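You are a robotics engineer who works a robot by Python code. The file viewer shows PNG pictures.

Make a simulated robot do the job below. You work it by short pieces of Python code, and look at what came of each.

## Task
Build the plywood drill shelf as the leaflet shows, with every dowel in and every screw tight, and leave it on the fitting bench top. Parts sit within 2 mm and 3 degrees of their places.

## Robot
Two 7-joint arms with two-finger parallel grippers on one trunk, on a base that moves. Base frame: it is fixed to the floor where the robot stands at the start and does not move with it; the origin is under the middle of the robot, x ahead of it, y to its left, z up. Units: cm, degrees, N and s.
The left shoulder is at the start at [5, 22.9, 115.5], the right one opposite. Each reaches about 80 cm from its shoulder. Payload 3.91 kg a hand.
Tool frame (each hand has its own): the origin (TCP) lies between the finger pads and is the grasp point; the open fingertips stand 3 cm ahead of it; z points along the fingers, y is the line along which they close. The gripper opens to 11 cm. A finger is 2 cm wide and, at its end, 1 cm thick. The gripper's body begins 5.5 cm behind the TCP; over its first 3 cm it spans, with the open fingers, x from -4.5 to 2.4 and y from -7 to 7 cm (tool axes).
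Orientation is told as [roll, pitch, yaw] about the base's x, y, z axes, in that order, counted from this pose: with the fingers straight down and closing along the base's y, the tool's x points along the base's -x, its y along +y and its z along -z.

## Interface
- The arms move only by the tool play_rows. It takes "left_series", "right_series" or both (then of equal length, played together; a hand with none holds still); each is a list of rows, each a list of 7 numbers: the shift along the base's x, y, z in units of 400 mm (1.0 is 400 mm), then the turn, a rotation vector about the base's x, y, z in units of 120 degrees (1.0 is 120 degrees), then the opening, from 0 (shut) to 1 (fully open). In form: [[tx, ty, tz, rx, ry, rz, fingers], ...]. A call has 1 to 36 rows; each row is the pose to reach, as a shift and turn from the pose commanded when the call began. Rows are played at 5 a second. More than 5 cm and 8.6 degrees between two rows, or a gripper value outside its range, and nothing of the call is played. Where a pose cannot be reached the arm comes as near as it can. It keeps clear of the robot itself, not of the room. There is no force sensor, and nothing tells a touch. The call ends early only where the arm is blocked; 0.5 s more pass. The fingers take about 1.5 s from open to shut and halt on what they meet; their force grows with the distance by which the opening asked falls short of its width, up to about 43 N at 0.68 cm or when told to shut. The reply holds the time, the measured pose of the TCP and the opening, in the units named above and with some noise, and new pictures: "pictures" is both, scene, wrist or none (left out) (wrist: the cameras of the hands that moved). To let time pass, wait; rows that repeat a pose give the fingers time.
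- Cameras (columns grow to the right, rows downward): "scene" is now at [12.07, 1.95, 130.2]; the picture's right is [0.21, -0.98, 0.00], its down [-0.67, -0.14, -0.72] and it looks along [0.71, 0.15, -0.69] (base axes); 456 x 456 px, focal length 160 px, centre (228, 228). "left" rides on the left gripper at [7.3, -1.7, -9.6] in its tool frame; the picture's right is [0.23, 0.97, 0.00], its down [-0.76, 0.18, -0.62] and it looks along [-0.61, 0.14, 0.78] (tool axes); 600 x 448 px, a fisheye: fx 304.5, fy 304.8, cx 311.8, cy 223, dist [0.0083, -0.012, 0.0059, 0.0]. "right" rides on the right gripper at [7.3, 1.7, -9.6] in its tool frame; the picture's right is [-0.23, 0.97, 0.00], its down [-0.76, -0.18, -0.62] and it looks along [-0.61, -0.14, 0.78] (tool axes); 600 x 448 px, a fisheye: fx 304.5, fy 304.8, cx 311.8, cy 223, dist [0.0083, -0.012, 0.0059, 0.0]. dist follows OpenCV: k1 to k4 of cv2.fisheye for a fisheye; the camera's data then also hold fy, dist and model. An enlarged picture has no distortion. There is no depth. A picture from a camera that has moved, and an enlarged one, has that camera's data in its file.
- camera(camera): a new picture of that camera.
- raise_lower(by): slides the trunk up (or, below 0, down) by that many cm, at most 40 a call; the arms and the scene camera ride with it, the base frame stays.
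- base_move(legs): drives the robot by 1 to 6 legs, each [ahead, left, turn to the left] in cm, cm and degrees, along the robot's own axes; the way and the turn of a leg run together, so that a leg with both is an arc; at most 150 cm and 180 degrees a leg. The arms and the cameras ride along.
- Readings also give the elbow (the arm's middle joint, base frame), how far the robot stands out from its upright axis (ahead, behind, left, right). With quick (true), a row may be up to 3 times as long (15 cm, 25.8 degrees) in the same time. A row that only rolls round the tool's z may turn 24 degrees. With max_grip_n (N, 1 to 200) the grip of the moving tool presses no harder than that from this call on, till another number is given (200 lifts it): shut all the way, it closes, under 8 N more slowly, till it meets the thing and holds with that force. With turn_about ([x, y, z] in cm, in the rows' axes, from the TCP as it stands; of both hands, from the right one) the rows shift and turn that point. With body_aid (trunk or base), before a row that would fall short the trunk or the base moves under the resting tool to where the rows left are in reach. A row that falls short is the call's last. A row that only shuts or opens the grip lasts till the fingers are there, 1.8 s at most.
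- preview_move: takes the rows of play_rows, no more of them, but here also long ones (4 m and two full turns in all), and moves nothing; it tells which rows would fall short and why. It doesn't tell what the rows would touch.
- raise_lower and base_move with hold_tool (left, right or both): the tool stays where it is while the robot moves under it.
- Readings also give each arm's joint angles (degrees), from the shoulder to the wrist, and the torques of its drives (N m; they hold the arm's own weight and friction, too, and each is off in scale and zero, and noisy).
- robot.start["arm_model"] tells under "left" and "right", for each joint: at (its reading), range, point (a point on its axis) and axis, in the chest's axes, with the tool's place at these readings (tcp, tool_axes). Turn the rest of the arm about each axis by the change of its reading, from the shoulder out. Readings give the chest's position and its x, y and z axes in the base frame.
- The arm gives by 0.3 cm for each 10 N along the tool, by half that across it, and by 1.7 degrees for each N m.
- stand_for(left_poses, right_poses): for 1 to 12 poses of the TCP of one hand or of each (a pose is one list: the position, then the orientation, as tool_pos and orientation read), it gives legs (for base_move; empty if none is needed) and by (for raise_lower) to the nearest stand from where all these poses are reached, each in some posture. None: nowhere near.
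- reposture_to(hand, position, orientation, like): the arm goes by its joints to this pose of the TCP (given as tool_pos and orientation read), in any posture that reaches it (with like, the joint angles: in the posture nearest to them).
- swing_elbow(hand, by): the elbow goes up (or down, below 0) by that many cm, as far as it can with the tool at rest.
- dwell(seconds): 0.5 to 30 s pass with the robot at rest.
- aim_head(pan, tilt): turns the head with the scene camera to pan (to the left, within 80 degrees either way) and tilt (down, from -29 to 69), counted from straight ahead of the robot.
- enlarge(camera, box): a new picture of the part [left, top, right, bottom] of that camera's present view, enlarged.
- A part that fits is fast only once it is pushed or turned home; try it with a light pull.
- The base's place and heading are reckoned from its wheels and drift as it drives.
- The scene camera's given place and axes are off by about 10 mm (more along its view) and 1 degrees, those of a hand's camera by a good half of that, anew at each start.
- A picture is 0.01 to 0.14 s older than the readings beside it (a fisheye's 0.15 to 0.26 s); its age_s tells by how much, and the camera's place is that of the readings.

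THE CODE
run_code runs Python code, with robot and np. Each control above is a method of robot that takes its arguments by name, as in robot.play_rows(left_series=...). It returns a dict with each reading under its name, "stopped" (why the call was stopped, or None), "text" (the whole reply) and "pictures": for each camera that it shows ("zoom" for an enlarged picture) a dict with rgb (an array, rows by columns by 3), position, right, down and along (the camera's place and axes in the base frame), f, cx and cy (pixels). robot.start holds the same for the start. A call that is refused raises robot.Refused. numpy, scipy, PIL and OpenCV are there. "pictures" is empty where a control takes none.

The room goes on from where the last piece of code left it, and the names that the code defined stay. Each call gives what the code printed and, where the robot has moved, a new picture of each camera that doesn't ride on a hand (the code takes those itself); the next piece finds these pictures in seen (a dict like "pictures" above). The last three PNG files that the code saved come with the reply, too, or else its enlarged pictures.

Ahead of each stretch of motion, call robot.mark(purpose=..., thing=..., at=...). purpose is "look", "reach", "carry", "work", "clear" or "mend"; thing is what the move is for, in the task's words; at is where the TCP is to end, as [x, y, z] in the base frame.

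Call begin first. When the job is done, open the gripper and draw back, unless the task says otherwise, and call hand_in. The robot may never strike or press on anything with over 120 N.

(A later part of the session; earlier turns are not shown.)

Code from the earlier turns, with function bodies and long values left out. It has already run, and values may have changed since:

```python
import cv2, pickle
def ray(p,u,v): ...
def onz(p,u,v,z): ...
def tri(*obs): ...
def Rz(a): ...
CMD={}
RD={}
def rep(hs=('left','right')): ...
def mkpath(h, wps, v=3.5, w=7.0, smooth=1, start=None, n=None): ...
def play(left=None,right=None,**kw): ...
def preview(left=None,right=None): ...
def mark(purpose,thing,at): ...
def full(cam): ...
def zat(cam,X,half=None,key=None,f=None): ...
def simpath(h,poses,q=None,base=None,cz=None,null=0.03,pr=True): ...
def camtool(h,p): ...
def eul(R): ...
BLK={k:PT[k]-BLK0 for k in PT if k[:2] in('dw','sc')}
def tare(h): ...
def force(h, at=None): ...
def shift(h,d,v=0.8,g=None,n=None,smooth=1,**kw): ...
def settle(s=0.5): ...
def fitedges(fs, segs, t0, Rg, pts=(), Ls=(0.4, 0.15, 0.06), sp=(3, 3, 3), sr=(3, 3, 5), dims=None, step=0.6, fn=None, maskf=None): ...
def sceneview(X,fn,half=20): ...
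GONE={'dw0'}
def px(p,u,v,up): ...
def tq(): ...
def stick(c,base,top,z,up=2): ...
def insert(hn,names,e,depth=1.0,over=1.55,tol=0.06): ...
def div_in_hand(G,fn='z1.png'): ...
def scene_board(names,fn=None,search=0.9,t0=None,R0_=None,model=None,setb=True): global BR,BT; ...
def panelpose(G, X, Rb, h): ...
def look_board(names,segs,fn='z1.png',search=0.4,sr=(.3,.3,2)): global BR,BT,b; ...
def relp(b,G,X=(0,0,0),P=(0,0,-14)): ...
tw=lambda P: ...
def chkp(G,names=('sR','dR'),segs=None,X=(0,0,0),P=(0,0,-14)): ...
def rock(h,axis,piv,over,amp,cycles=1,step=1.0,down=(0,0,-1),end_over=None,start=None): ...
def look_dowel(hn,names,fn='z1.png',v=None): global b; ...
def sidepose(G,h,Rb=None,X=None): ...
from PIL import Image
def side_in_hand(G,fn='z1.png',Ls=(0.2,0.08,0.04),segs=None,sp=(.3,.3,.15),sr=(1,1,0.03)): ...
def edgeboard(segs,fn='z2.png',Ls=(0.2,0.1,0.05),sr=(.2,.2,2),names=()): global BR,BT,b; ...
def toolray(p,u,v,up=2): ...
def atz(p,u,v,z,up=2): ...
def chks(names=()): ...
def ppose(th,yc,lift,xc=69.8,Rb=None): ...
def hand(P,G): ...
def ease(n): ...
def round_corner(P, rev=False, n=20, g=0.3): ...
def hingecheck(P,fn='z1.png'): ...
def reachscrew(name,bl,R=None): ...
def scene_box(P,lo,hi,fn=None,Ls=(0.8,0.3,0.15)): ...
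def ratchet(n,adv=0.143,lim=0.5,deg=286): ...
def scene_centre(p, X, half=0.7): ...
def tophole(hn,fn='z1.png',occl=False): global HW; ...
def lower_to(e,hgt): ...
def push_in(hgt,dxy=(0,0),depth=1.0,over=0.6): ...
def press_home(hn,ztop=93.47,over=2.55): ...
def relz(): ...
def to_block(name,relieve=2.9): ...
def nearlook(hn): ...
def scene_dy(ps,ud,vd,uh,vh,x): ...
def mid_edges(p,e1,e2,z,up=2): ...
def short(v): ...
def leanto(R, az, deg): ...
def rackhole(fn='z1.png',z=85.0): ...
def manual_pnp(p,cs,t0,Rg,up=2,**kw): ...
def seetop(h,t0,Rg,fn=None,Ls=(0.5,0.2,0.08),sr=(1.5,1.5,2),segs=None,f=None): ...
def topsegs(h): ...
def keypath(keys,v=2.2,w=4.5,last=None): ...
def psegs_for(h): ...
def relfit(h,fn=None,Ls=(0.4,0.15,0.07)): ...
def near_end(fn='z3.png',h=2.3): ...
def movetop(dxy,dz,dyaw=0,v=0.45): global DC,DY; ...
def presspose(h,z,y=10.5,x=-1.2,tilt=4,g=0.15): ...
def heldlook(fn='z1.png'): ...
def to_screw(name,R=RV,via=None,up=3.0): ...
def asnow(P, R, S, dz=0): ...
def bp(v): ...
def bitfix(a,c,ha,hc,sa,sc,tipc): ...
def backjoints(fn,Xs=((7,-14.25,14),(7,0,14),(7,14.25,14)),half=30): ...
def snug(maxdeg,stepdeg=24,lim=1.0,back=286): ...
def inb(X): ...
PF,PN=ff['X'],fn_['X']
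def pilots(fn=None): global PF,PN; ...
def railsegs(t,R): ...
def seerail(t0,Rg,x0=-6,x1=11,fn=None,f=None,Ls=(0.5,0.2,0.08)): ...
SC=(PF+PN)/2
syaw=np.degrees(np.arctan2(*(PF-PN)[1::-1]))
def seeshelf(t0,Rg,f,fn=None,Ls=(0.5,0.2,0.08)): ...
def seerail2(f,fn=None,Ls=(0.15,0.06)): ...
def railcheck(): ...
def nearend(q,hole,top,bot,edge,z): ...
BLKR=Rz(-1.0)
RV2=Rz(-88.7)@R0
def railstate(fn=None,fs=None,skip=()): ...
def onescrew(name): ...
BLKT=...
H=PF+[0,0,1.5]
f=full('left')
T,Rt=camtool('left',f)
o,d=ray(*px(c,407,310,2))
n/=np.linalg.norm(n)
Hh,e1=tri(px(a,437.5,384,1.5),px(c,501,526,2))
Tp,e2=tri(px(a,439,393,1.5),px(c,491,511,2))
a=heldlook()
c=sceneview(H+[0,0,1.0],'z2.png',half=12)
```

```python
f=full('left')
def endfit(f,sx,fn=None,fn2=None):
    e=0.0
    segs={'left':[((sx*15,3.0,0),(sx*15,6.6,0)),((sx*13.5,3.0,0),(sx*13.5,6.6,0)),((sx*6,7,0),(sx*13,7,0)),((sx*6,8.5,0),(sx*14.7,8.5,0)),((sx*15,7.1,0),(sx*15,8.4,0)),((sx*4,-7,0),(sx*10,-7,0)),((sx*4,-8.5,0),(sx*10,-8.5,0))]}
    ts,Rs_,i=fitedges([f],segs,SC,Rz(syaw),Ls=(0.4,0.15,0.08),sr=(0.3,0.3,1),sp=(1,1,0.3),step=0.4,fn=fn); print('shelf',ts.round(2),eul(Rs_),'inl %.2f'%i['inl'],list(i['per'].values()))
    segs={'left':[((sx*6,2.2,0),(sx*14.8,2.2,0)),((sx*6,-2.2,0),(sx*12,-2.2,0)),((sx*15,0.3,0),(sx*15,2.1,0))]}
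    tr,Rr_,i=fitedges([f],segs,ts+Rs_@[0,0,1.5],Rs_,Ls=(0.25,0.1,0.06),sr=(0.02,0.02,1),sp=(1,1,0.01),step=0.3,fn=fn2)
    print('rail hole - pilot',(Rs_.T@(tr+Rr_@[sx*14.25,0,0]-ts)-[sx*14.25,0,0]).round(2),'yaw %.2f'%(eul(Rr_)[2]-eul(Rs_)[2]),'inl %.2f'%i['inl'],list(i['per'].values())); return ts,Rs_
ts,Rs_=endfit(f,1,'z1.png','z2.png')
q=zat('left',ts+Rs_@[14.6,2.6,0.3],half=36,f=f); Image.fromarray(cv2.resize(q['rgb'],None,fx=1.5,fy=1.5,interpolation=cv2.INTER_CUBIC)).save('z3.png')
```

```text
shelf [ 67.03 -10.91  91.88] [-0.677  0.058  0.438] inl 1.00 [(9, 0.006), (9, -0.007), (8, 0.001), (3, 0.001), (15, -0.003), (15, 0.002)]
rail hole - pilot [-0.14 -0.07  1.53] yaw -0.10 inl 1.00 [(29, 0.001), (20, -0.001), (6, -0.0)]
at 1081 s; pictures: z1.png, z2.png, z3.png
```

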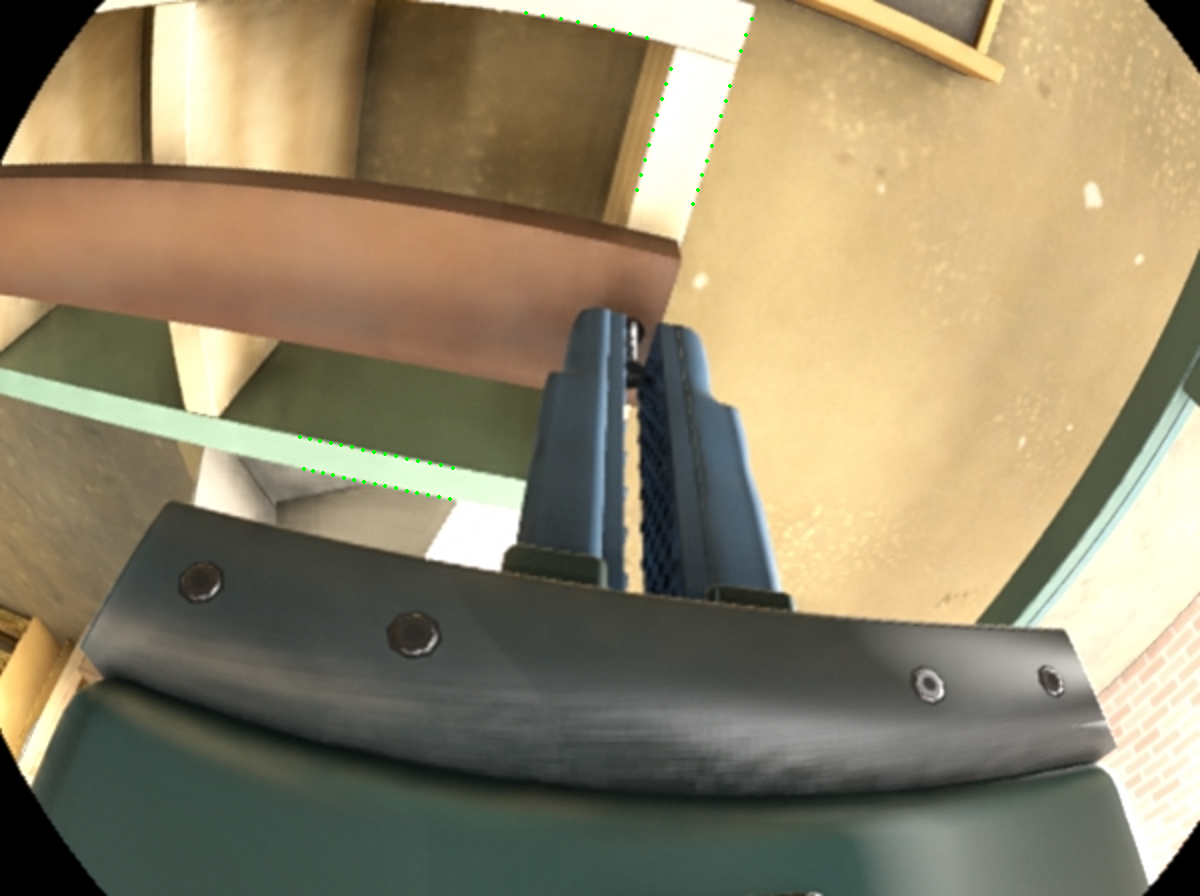

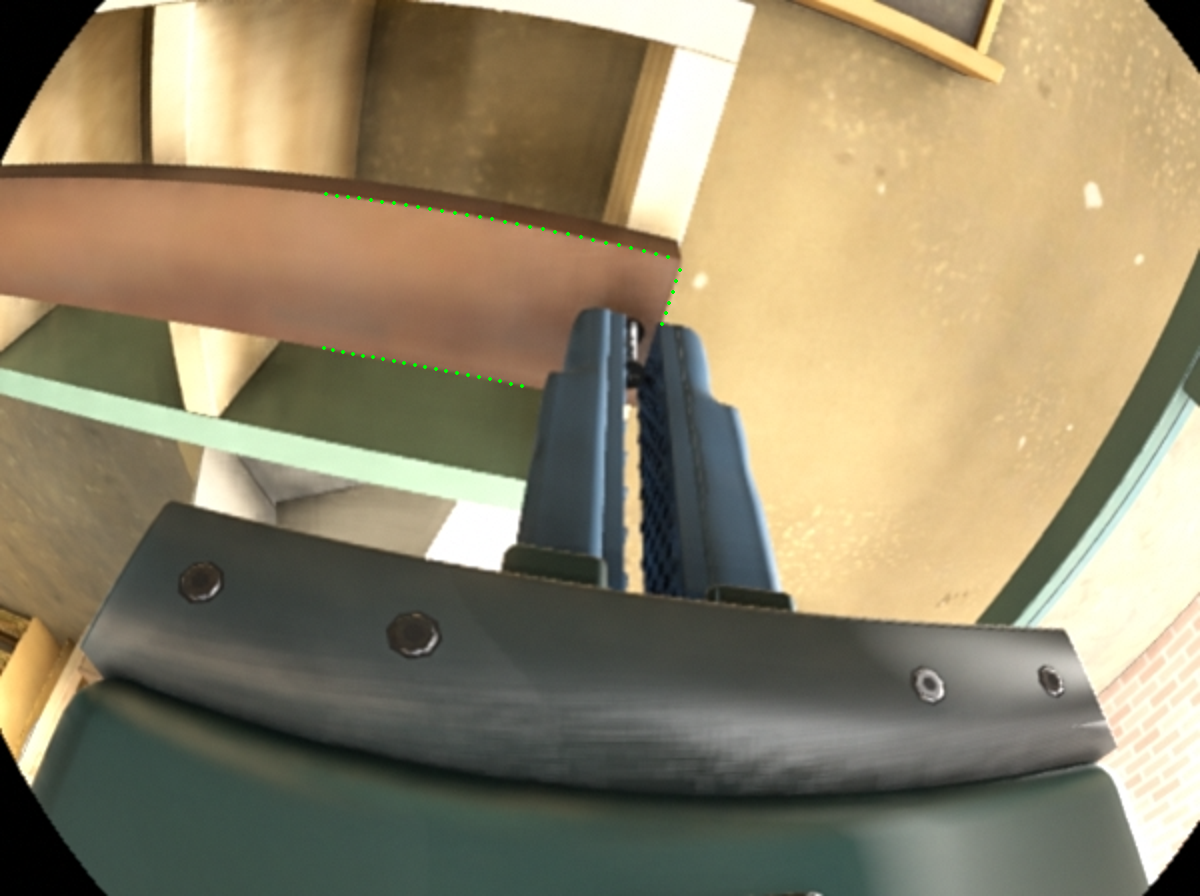

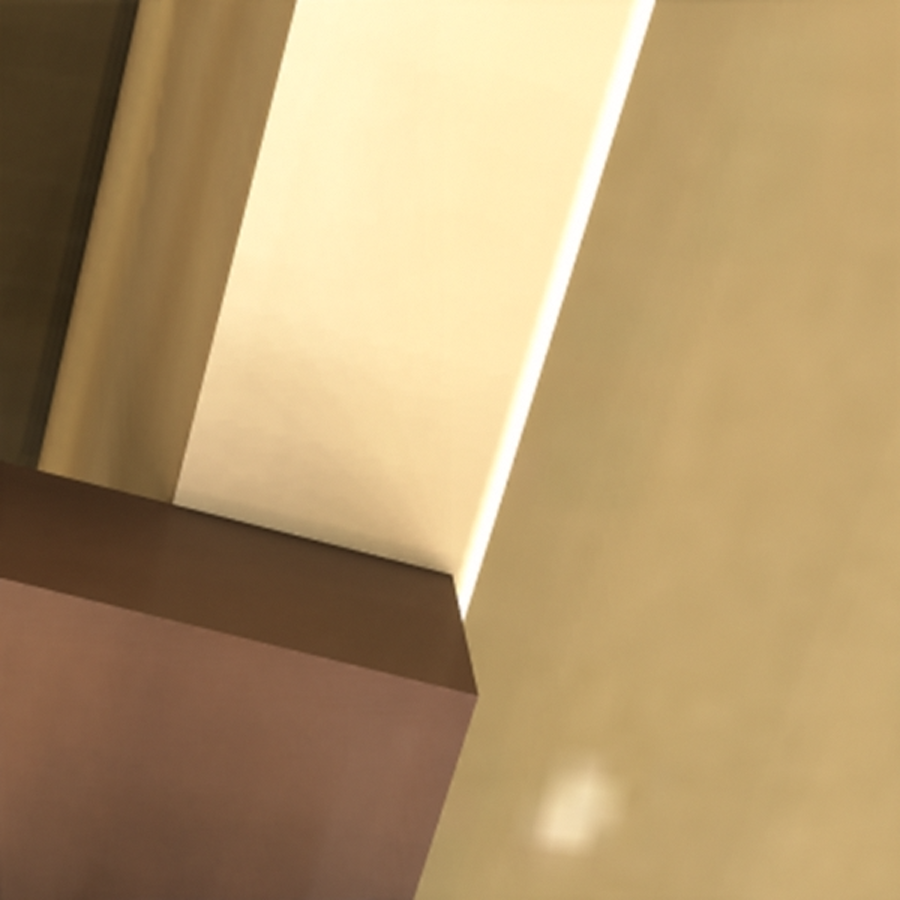

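```python
p1=CMD['left'][0]; play(left=[[p1+[0.06,0.02,0.08],RV2,0],[p1+[0.12,0.04,0.1],RV2,0],[p1+[0.17,0.06,0.08],RV2,0]]); settle(); rep(('left',)); print(force('left').round(1))
f=full('left'); ts,Rs_=endfit(f,1); a=heldlook()
```

```text
t 1082.8 stopped None base [20.19, -12.82, -16.0] chest z 119.1
left [ 81.19 -10.63  97.85] [-0.1, 0.1, -88.7] w 0.63 err [-0.13 -0.06  0.1 ] [0.1 0.1 0. ] 
    q [90.6, 27.6, -95.6, 66.0, 92.8, -85.5, -34.7] elbow [62.23, 12.11, 118.89]
[ 2.8 -0.6 -3.1]
shelf [ 67.06 -11.07  92.01] [-0.677  0.118  0.493] inl 1.00 [(8, 0.006), (8, -0.006), (8, 0.001), (3, 0.0), (14, -0.003), (14, 0.002)]
rail hole - pilot [-0.12 -0.07  1.53] yaw -0.10 inl 1.00 [(29, 0.001), (19, -0.002), (6, 0.0)]
at 1083 s; pictures: scene, z1.png
```

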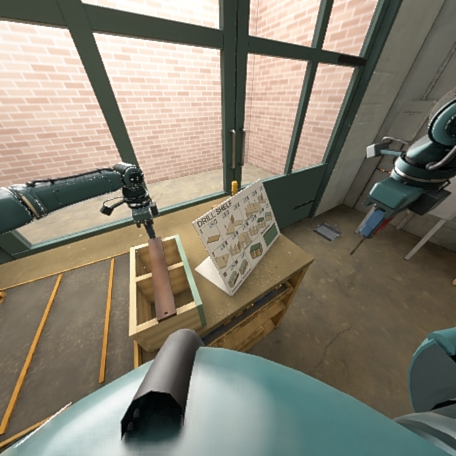

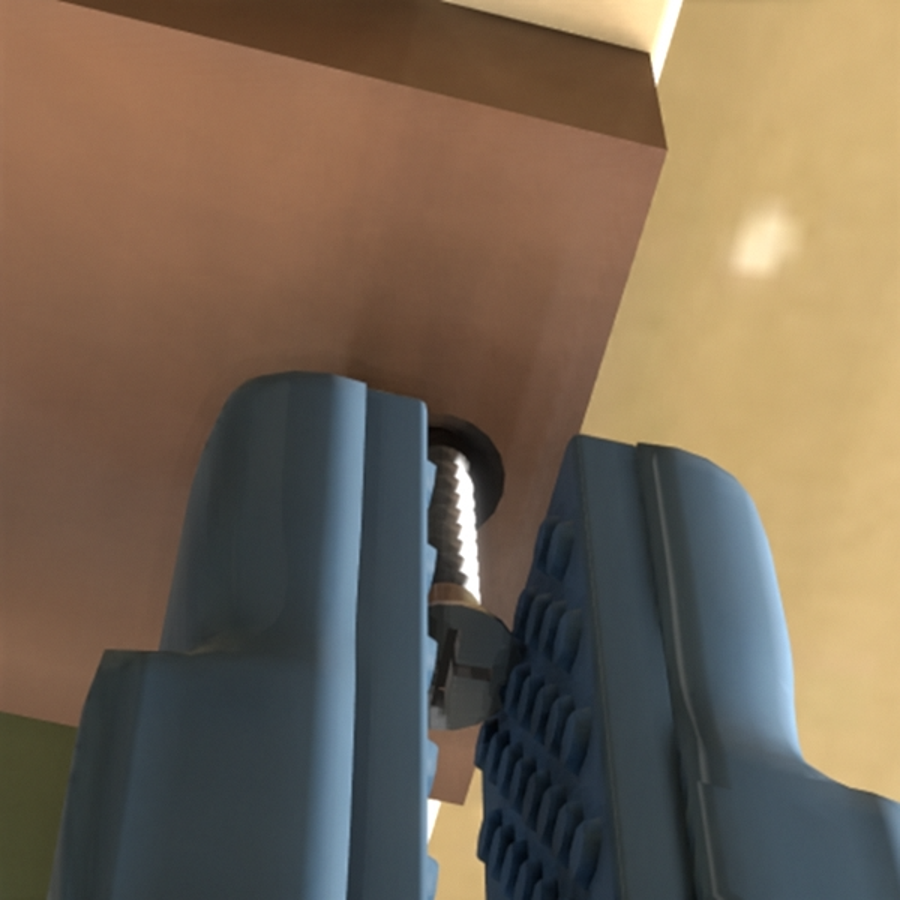

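```python
T,Rt=camtool('left',f); Pil=ts+Rs_@[14.25,0,0]; print('pilot in tool',(Rt.T@(Pil-T)).round(2))
Hh=onz(*px(a,436,477,1.5),Pil[2]+1.5); print('rail hole in tool',(Rt.T@(Hh-T)).round(2))
# screw line from the two visible ends of its shank
for uv,z in (((445,590),2.95),((441,470),4.6)): print((Rt.T@(onz(*px(a,*uv,1.5),T[2]-z)-T)).round(2))
```

```text
pilot in tool [-0.19  0.07  6.04]
rail hole in tool [-0.24 -0.04  4.54]
[-0.06 -0.04  2.95]
[-0.22 -0.02  4.6 ]
at 1083 s; pictures: none, as the robot has not moved
```

```python
p1=CMD['left'][0]; play(left=[[p1+[0,-0.01,0.18],RV2,0],[p1+[0.02,-0.02,0.32],RV2,0]]); settle(); rep(('left',)); print(force('left').round(1))
def pilotcheck(sx):
    f=full('left'); ts,Rs_=endfit(f,sx); T,Rt=camtool('left',f); Pil=ts+Rs_@[sx*14.25,0,0]; print('pilot in tool',(Rt.T@(Pil-T)).round(2)); return heldlook()
a=pilotcheck(1)
```

```text
t 1084.1 stopped None base [20.19, -12.82, -16.0] chest z 119.14
left [ 81.32 -10.64  98.06] [0.0, 0.1, -88.6] w 0.63 err [-0.02 -0.05 -0.01] [0.1 0.  0.1] 
    q [90.7, 27.7, -95.6, 66.4, 92.7, -85.6, -34.4] elbow [61.95, 12.39, 119.24]
[-0.2 -0.3  0.4]
shelf [ 67.07 -10.99  91.89] [-0.564  0.143  0.577] inl 1.00 [(9, 0.004), (9, -0.005), (8, 0.001), (3, 0.001), (15, -0.002), (15, 0.001)]
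rail hole - pilot [-0.01 -0.09  1.53] yaw -0.15 inl 1.00 [(29, 0.001), (20, -0.001), (6, -0.0)]
pilot in tool [-0.19  0.02  6.13]
at 1084 s; pictures: scene, z1.png
```

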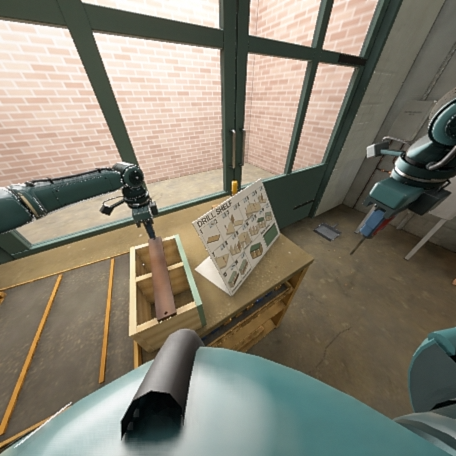

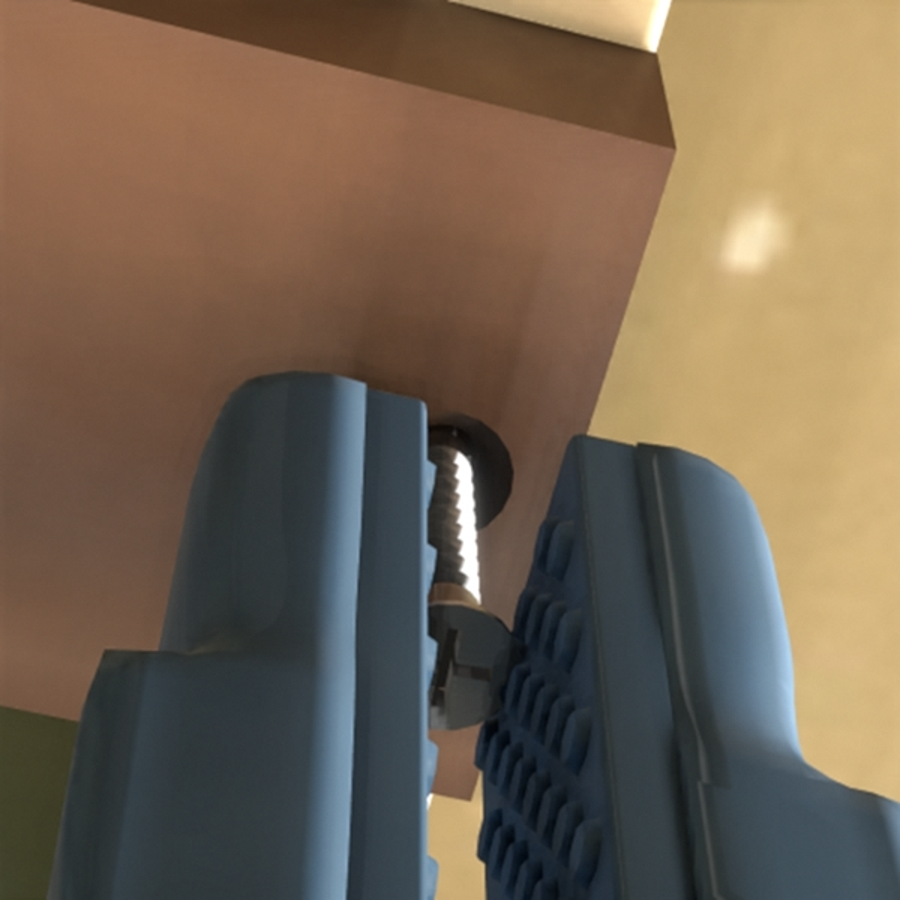

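```python
tare('left'); p1=CMD['left'][0]; play(left=[[p1+[0.01,0.07,0.02],RV2,0],[p1+[0.01,0.08,-0.05],RV2,0],[p1+[0.01,0.07,-0.25],RV2,0],[p1+[0.01,0.06,-0.47],RV2,0]]); settle(); rep(('left',)); print(force('left').round(1)); a=pilotcheck(1)
```

```text
t 1085.7 stopped None base [20.19, -12.82, -16.0] chest z 119.14
left [ 81.4 -10.6  97.6] [0.0, 0.1, -88.6] w 0.63 err [ 0.05 -0.07  0.  ] [0.1 0.  0.1] 
    q [90.3, 27.7, -95.6, 66.2, 92.4, -85.3, -34.5] elbow [62.15, 12.55, 119.11]
[ 0.1 -0.2 -2.4]
shelf [ 67.   -11.15  91.81] [-0.611  0.065  0.631] inl 1.00 [(9, 0.004), (9, -0.006), (8, 0.001), (3, 0.001), (15, -0.002), (15, 0.001)]
rail hole - pilot [-0.01 -0.04  1.52] yaw -0.02 inl 1.00 [(29, 0.001), (20, -0.002), (6, -0.0)]
pilot in tool [-0.25 -0.04  5.78]
at 1086 s; pictures: scene, z1.png
```

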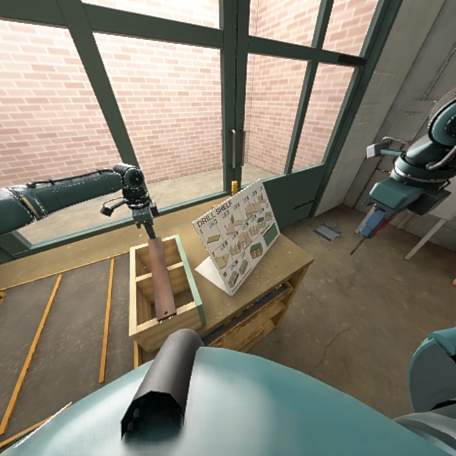

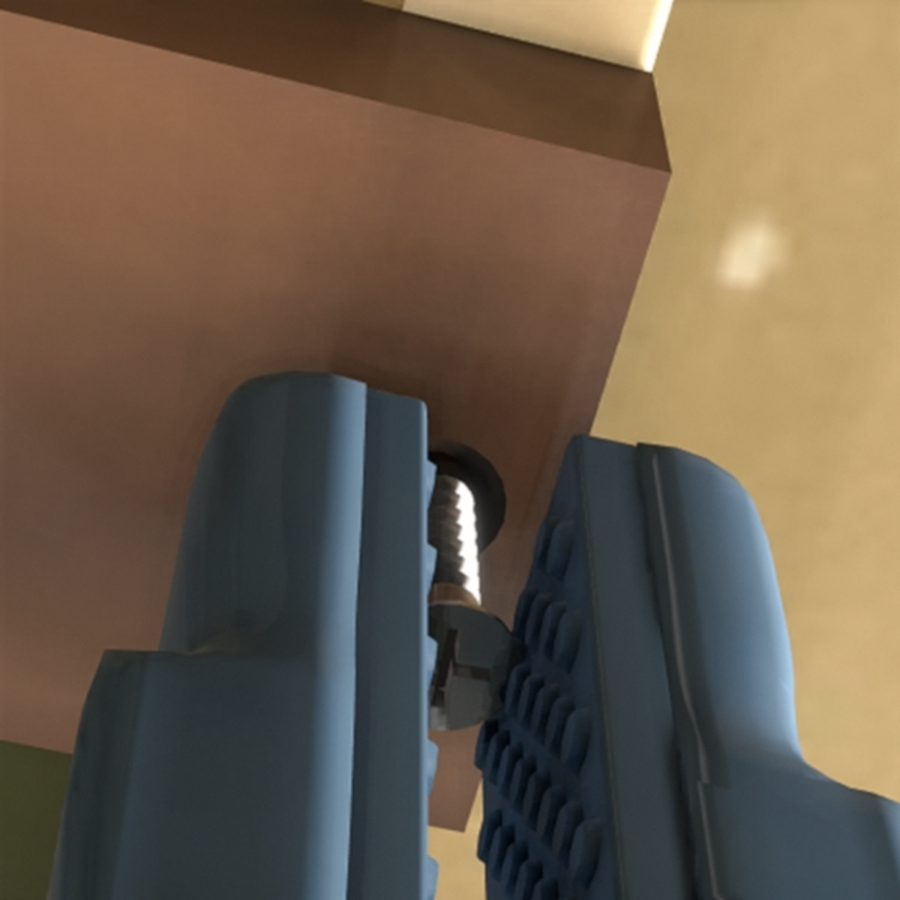

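```python
p0=CMD['left'][0]+[0,0,-0.08]; X=BLKT+BLKR@BLK['sc1']; hv=X+[0,0,7.3]; st=[p0,RV2,0.17]
pl0=[[p0,RV2,0],[p0,RV2,0.1],st]
pl=mkpath('left',[(p0+[0,0,3],None,0.18,1.5),(p0+[-1,5,4],None,0.2),(np.array([70,20,98.]),None,0.22),(hv+[1,-5,1.5],None,0.22),(hv,None,0.22,2.5)],v=4.5,smooth=1,start=st)
print(len(pl),preview(left=pl0+pl)); mark('clear','screw',p0+[0,0,3]); play(left=pl0+pl[:3])
mark('reach','screw',X+[0,0,2.3]); play(left=pl[3:]); settle(); rep(('left',))
bl,ft=onescrew('sc1'); c=sceneview(H+[0,0,1.0],'z2.png',half=12); ts,Rs_=railstate('z1.png')
```

```text
18 every row is in reach
t 1091.9 stopped None base [20.19, -12.82, -16.0] chest z 119.18
left [62.48 46.32 89.92] [0.0, 0.2, -88.7] w 2.41 err [-0.02 -0.02 -0.  ] [ 0.2  0.  -0. ] 
    q [86.8, 102.4, -107.3, 76.4, 95.6, -70.3, -100.1] elbow [35.23, 38.62, 118.83]
sc1 [62.53 46.23 82.62] r 0.388 res 0.001 in tool [-0.04  0.02  7.18]
shelf [ 67.04 -10.91  91.98] [0.051 0.083 0.687] inl 0.67 [0.034, -0.018, 0.043, -0.028, -0.007, 0.01, -0.011, 0.006, 0.051, -0.046, -0.014, 0.012, 0.031, -0.03]
hole -1 [0.12 0.03 0.  ] r 0.382 res 0.013
hole 1 [0.09 0.01 0.  ] r 0.392 res 0.009
rail in shelf [0.03 0.01 1.53] yaw -0.06 inl 0.95 [-0.002, 0.002, -0.001, 0.002]
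at 1092 s; pictures: scene, z2.png, z1.png
```

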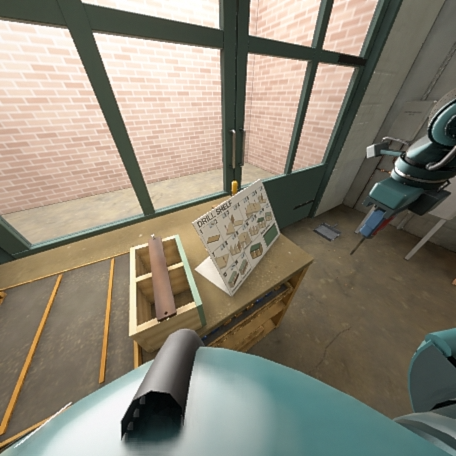

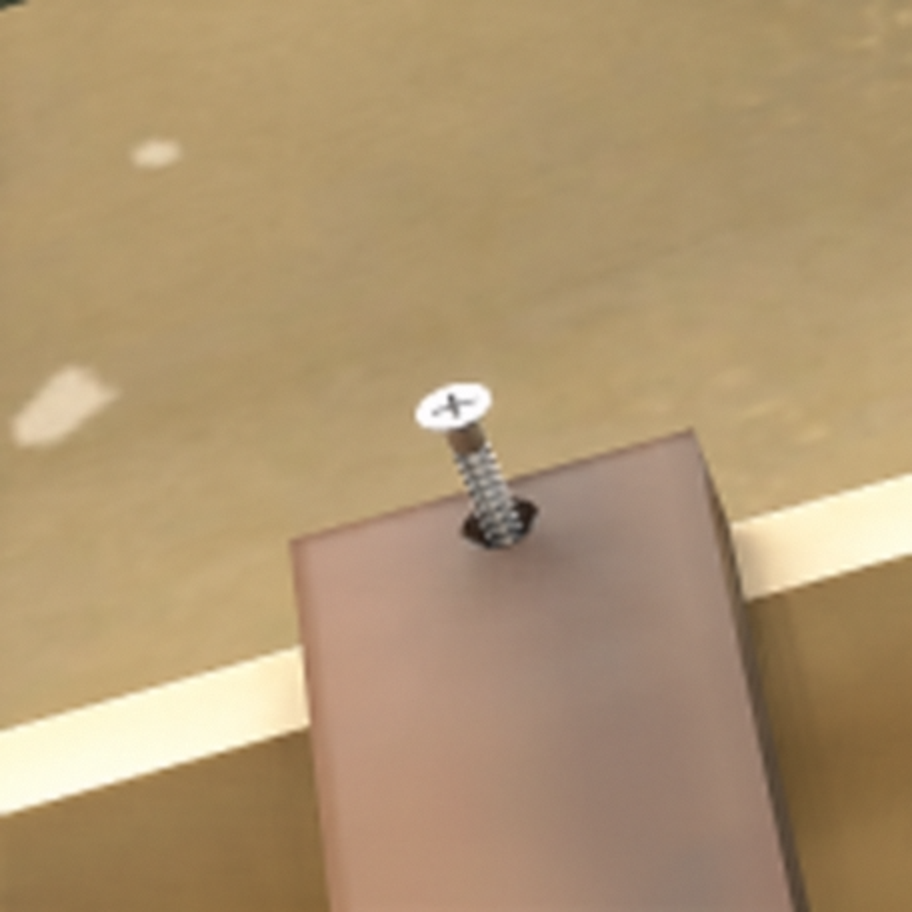

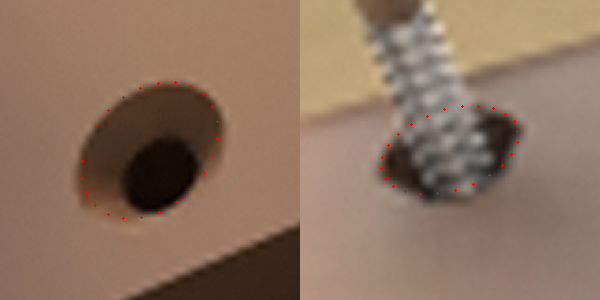

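```python
print(stick(c,(499,522),(453,406),93.5))
if ft['res']<0.01: pg=reachscrew('sc1',bl,RV2); rep(('left',))
```

```text
[ 0.   -0.01  1.77]
head before closing [0.04 0.17 2.3 ] r 0.386 res 0.001 z head 2.23
t 1094.0 stopped None base [20.19, -12.82, -16.0] chest z 119.18
left [62.44 46.24 84.99] [0.0, 0.2, -88.7] w 1.74 err [-0.08 -0.06 -0.05] [ 0.2  0.  -0. ] 
    q [83.2, 98.1, -115.2, 72.7, 101.4, -59.9, -101.7] elbow [37.17, 38.7, 118.36]
at 1094 s; pictures: scene, z1.png
```

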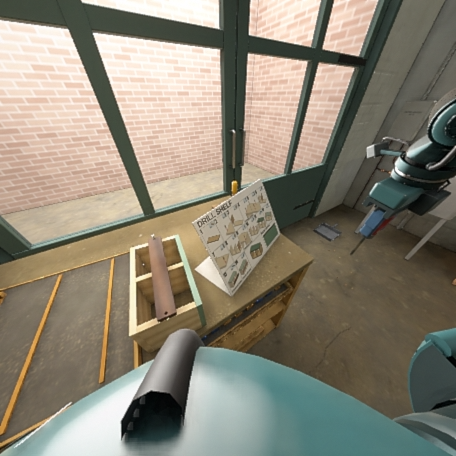

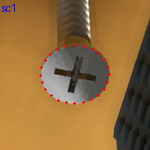

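```python
p0=CMD['left'][0]+[0.14,0.02,0]; H=PN+[0,0,1.5]; st=[p0+[0,0,1.8],RV2,0]
pl=mkpath('left',[(p0+[0,-1,6],RV2,0,2.0),(np.array([58,22,98.]),RV2,0),(H+[1,6,9],RV2,0),(H+[0,0.1,7.1],RV2,0,1.8)],v=4.5,smooth=1,start=st)
print(len(pl),preview(left=pl)); o=simpath('left',pl[-3:])
play(left=[[p0,RV2,0.13]]+[[p0,RV2,0]]*4); mark('carry','screw',H+[0,0,4.1]); shift('left',[0,0,1.8],v=0.6); GONE.add('sc1'); print(RD['left_width'])
if 0.5<RD['left_width']<0.8:
    play(left=pl); settle(); rep(('left',)); a=heldlook(); c=sceneview(H+[0,0,1.0],'z2.png',half=16)
```

```text
19 every row is in reach
left [ 53.2  -8.5 101.4] [ 92.  45. -90. 134.  93. -90.  17.] e 0.00 0.0 elbow [ 59.  21. 120.]
left [ 53.  -10.2 100.8] [ 93.  41. -91. 133.  92. -89.  19.] e 0.00 0.0 elbow [ 60.  19. 120.]
left [ 52.8 -11.  100.6] [ 93.  39. -92. 132.  92. -88.  20.] e 0.00 0.0 elbow [ 61.  18. 120.]
0.63
t 1101.1 stopped None base [20.19, -12.82, -16.0] chest z 119.28
left [ 52.76 -10.83 100.38] [0.0, 0.2, -88.7] w 0.63 err [-0.07  0.15 -0.19] [ 0.2  0.  -0. ] 
    q [92.9, 38.3, -92.5, 131.9, 91.2, -88.0, 20.6] elbow [60.83, 17.94, 120.79]
at 1101 s; pictures: scene, z1.png, z2.png
```

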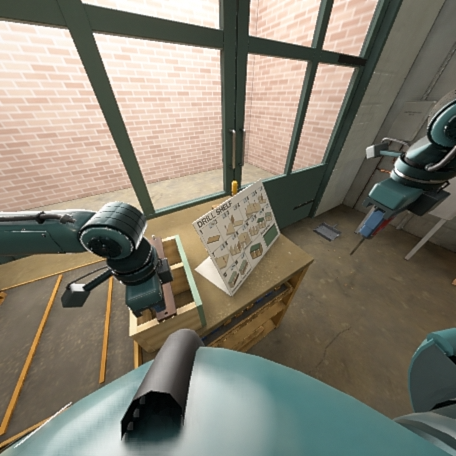

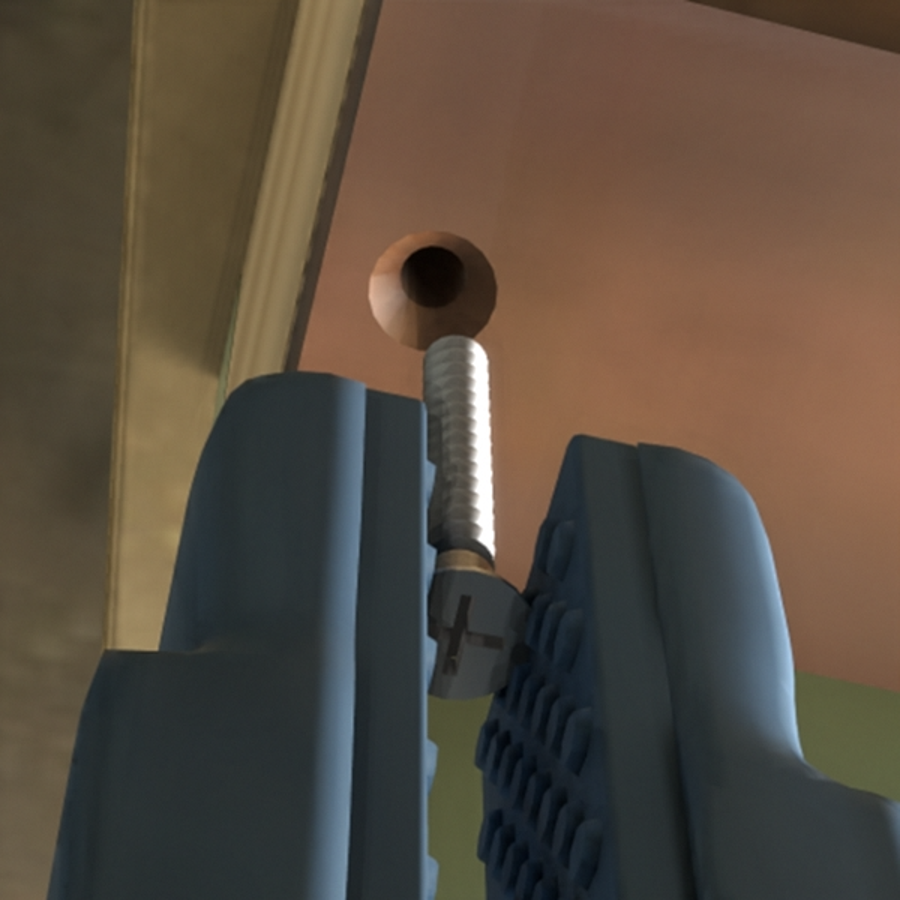

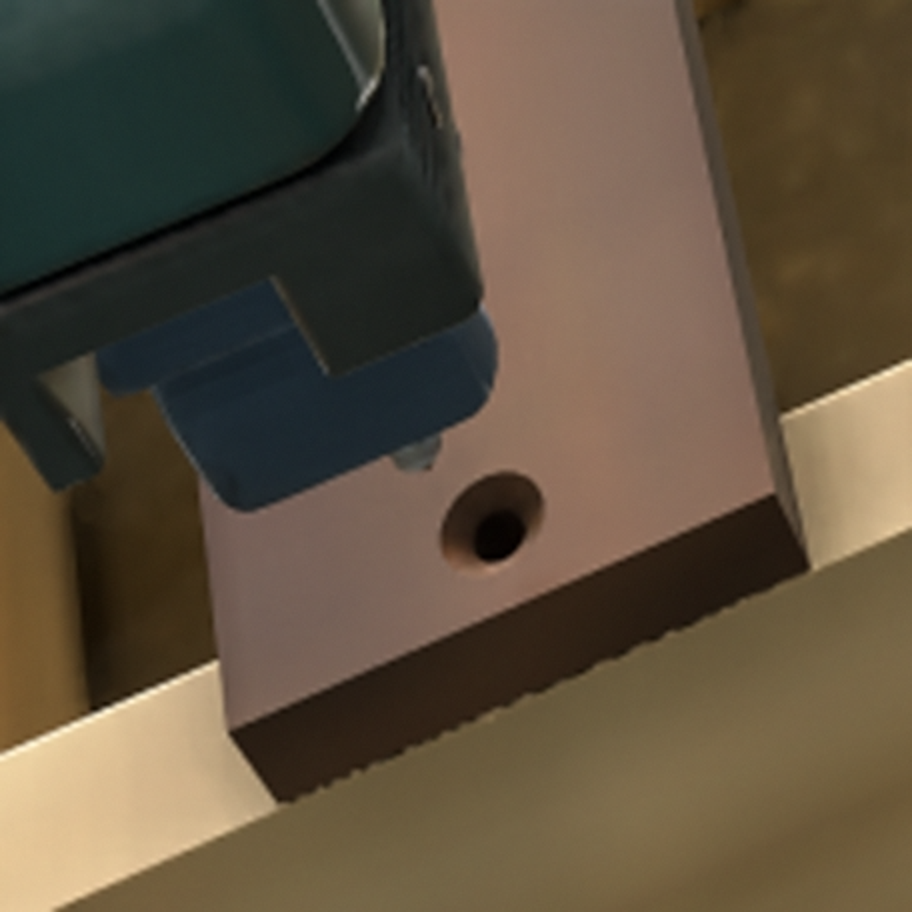

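```python
Hh,e1=tri(px(a,432.5,291,1.5),px(c,492.5,522,2)); Tp,e2=tri(px(a,455.5,363,1.5),px(c,416,447,2))
f=full('left'); T,Rt=camtool('left',f)
print(Hh.round(2),e1,Tp.round(2),e2,'d',(Hh-Tp).round(2),'tip in tool',(Rt.T@(Tp-T)).round(2),'hole in tool',(Rt.T@(Hh-T)).round(2))
print('head',(Rt.T@(onz(*px(a,463,634,1.5),T[2]-2.3)-T)).round(2))
ts,Rs_=endfit(f,-1,'z1.png','z2.png'); print('pilot in tool',(Rt.T@(ts+Rs_@[-14.25,0,0]-T)).round(2))
```

```text
[ 52.78 -11.04  93.63] [0.051, 0.051] [ 52.86 -10.81  95.12] [0.047, 0.047] d [-0.08 -0.23 -1.48] tip in tool [0.1  0.03 5.31] hole in tool [-0.13 -0.05  6.79]
head [0.08 0.02 2.3 ]
shelf [ 66.97 -10.97  91.99] [ 0.228 -0.16   0.601] inl 0.94 [(9, -0.006), (8, 0.011), (17, 0.006), (17, -0.006), (2, -0.03), (10, -0.008), (9, 0.007)]
rail hole - pilot [0.05 0.04 1.52] yaw 0.01 inl 1.00 [(29, -0.001), (17, 0.002), (6, 0.0)]
pilot in tool [-0.21 -0.11  8.47]
at 1101 s; pictures: z1.png, z2.png
```

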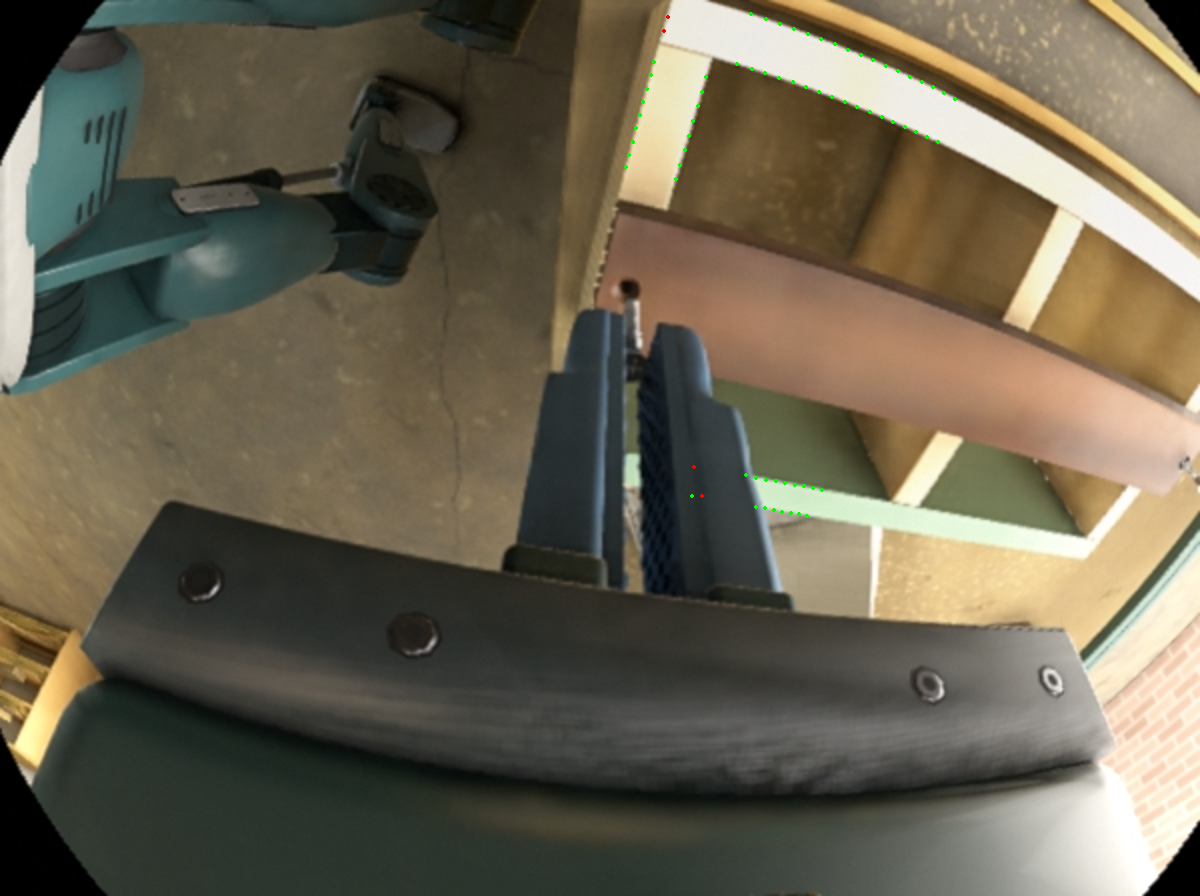

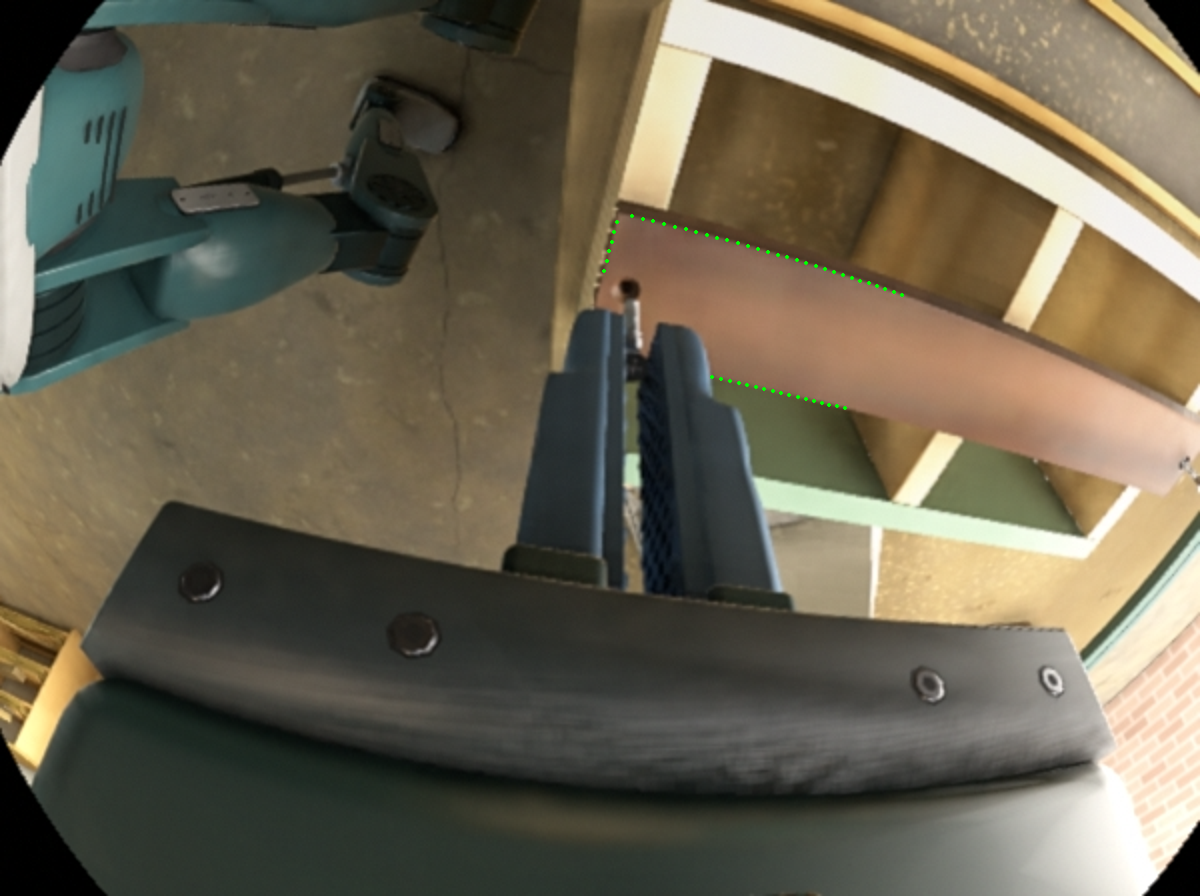

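```python
shift('left',[-0.14,-0.19,-1.22],v=0.5); settle(); rep(('left',)); a=pilotcheck(-1); c=sceneview(H+[0,0,1.0],'z2.png',half=16)
```

```text
t 1102.7 stopped None base [20.19, -12.82, -16.0] chest z 119.28
left [ 52.85 -11.19  99.23] [0.0, 0.2, -88.7] w 0.63 err [ 0.16 -0.02 -0.12] [ 0.2  0.  -0. ] 
    q [91.4, 37.8, -93.8, 131.6, 88.9, -87.2, 20.9] elbow [60.87, 17.65, 119.8]
shelf [ 67.09 -11.    91.84] [ 0.032 -0.195  0.662] inl 0.94 [(9, -0.008), (9, 0.01), (17, 0.005), (16, -0.005), (1, -0.034), (10, -0.004), (8, 0.005)]
rail hole - pilot [-0.07  0.03  1.51] yaw 0.01 inl 0.98 [(29, -0.001), (19, 0.002), (6, 0.002)]
pilot in tool [-0.03 -0.05  7.27]
at 1103 s; pictures: scene, z1.png, z2.png
```

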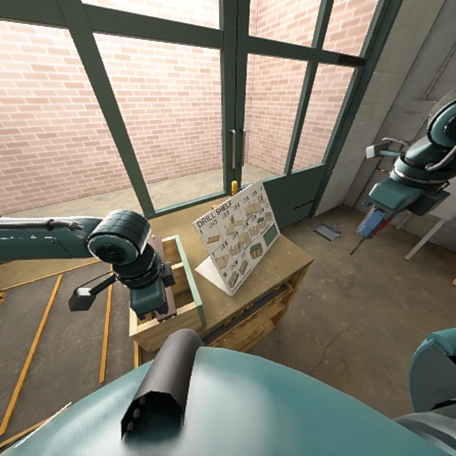

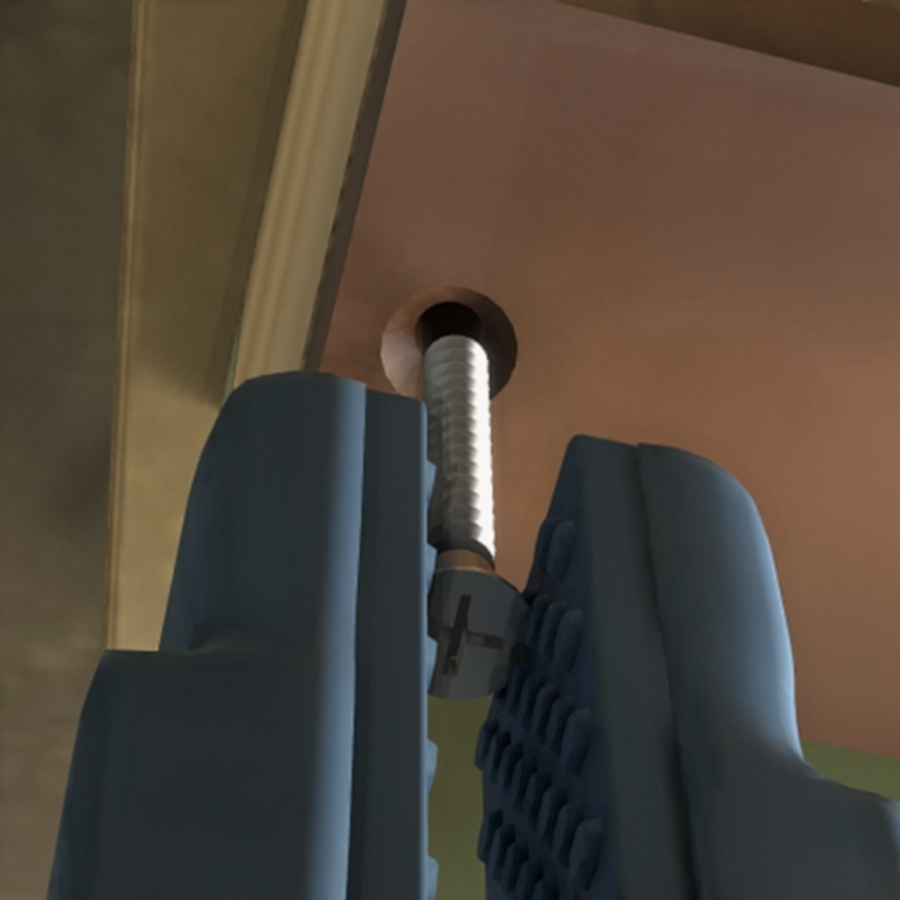

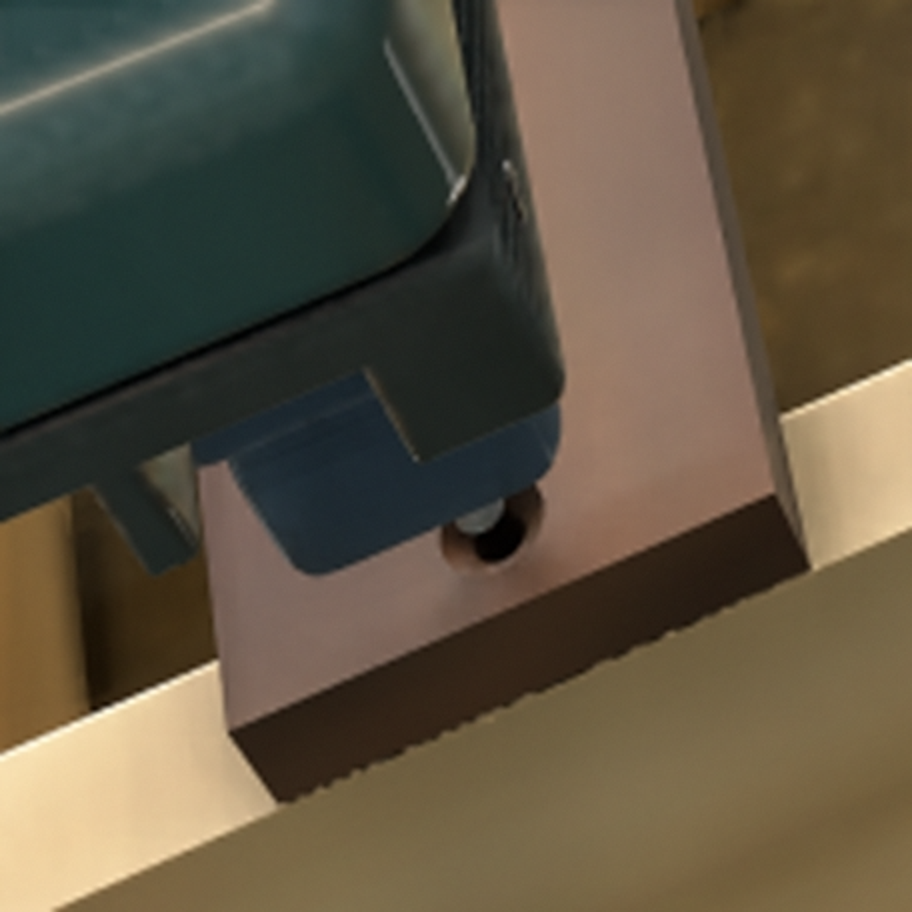

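```python
tare('left'); shift('left',[0.0,-0.04,-1.2],v=0.35,smooth=0); settle(); rep(('left',)); print(force('left').round(1)); a=pilotcheck(-1); c=sceneview(H+[0,0,1.0],'z2.png',half=16)
```

```text
t 1104.3 stopped None base [20.19, -12.82, -16.0] chest z 119.28
left [ 52.84 -11.05  98.08] [0.0, 0.2, -88.7] w 0.63 err [ 0.15  0.16 -0.07] [ 0.2  0.  -0. ] 
    q [90.1, 37.7, -94.9, 131.5, 86.8, -86.4, 20.9] elbow [61.0, 17.88, 119.18]
[-0.   0.1 -0.3]
shelf [ 67.03 -11.01  92.05] [-0.024 -0.259  0.58 ] inl 0.94 [(9, -0.009), (8, 0.012), (17, 0.004), (15, -0.006), (1, -0.034), (11, -0.005), (8, 0.006)]
rail hole - pilot [-0.08  0.08  1.51] yaw -0.11 inl 0.98 [(29, -0.001), (17, 0.002), (6, -0.0)]
pilot in tool [-0.03 -0.07  6.14]
at 1104 s; pictures: scene, z1.png, z2.png
```

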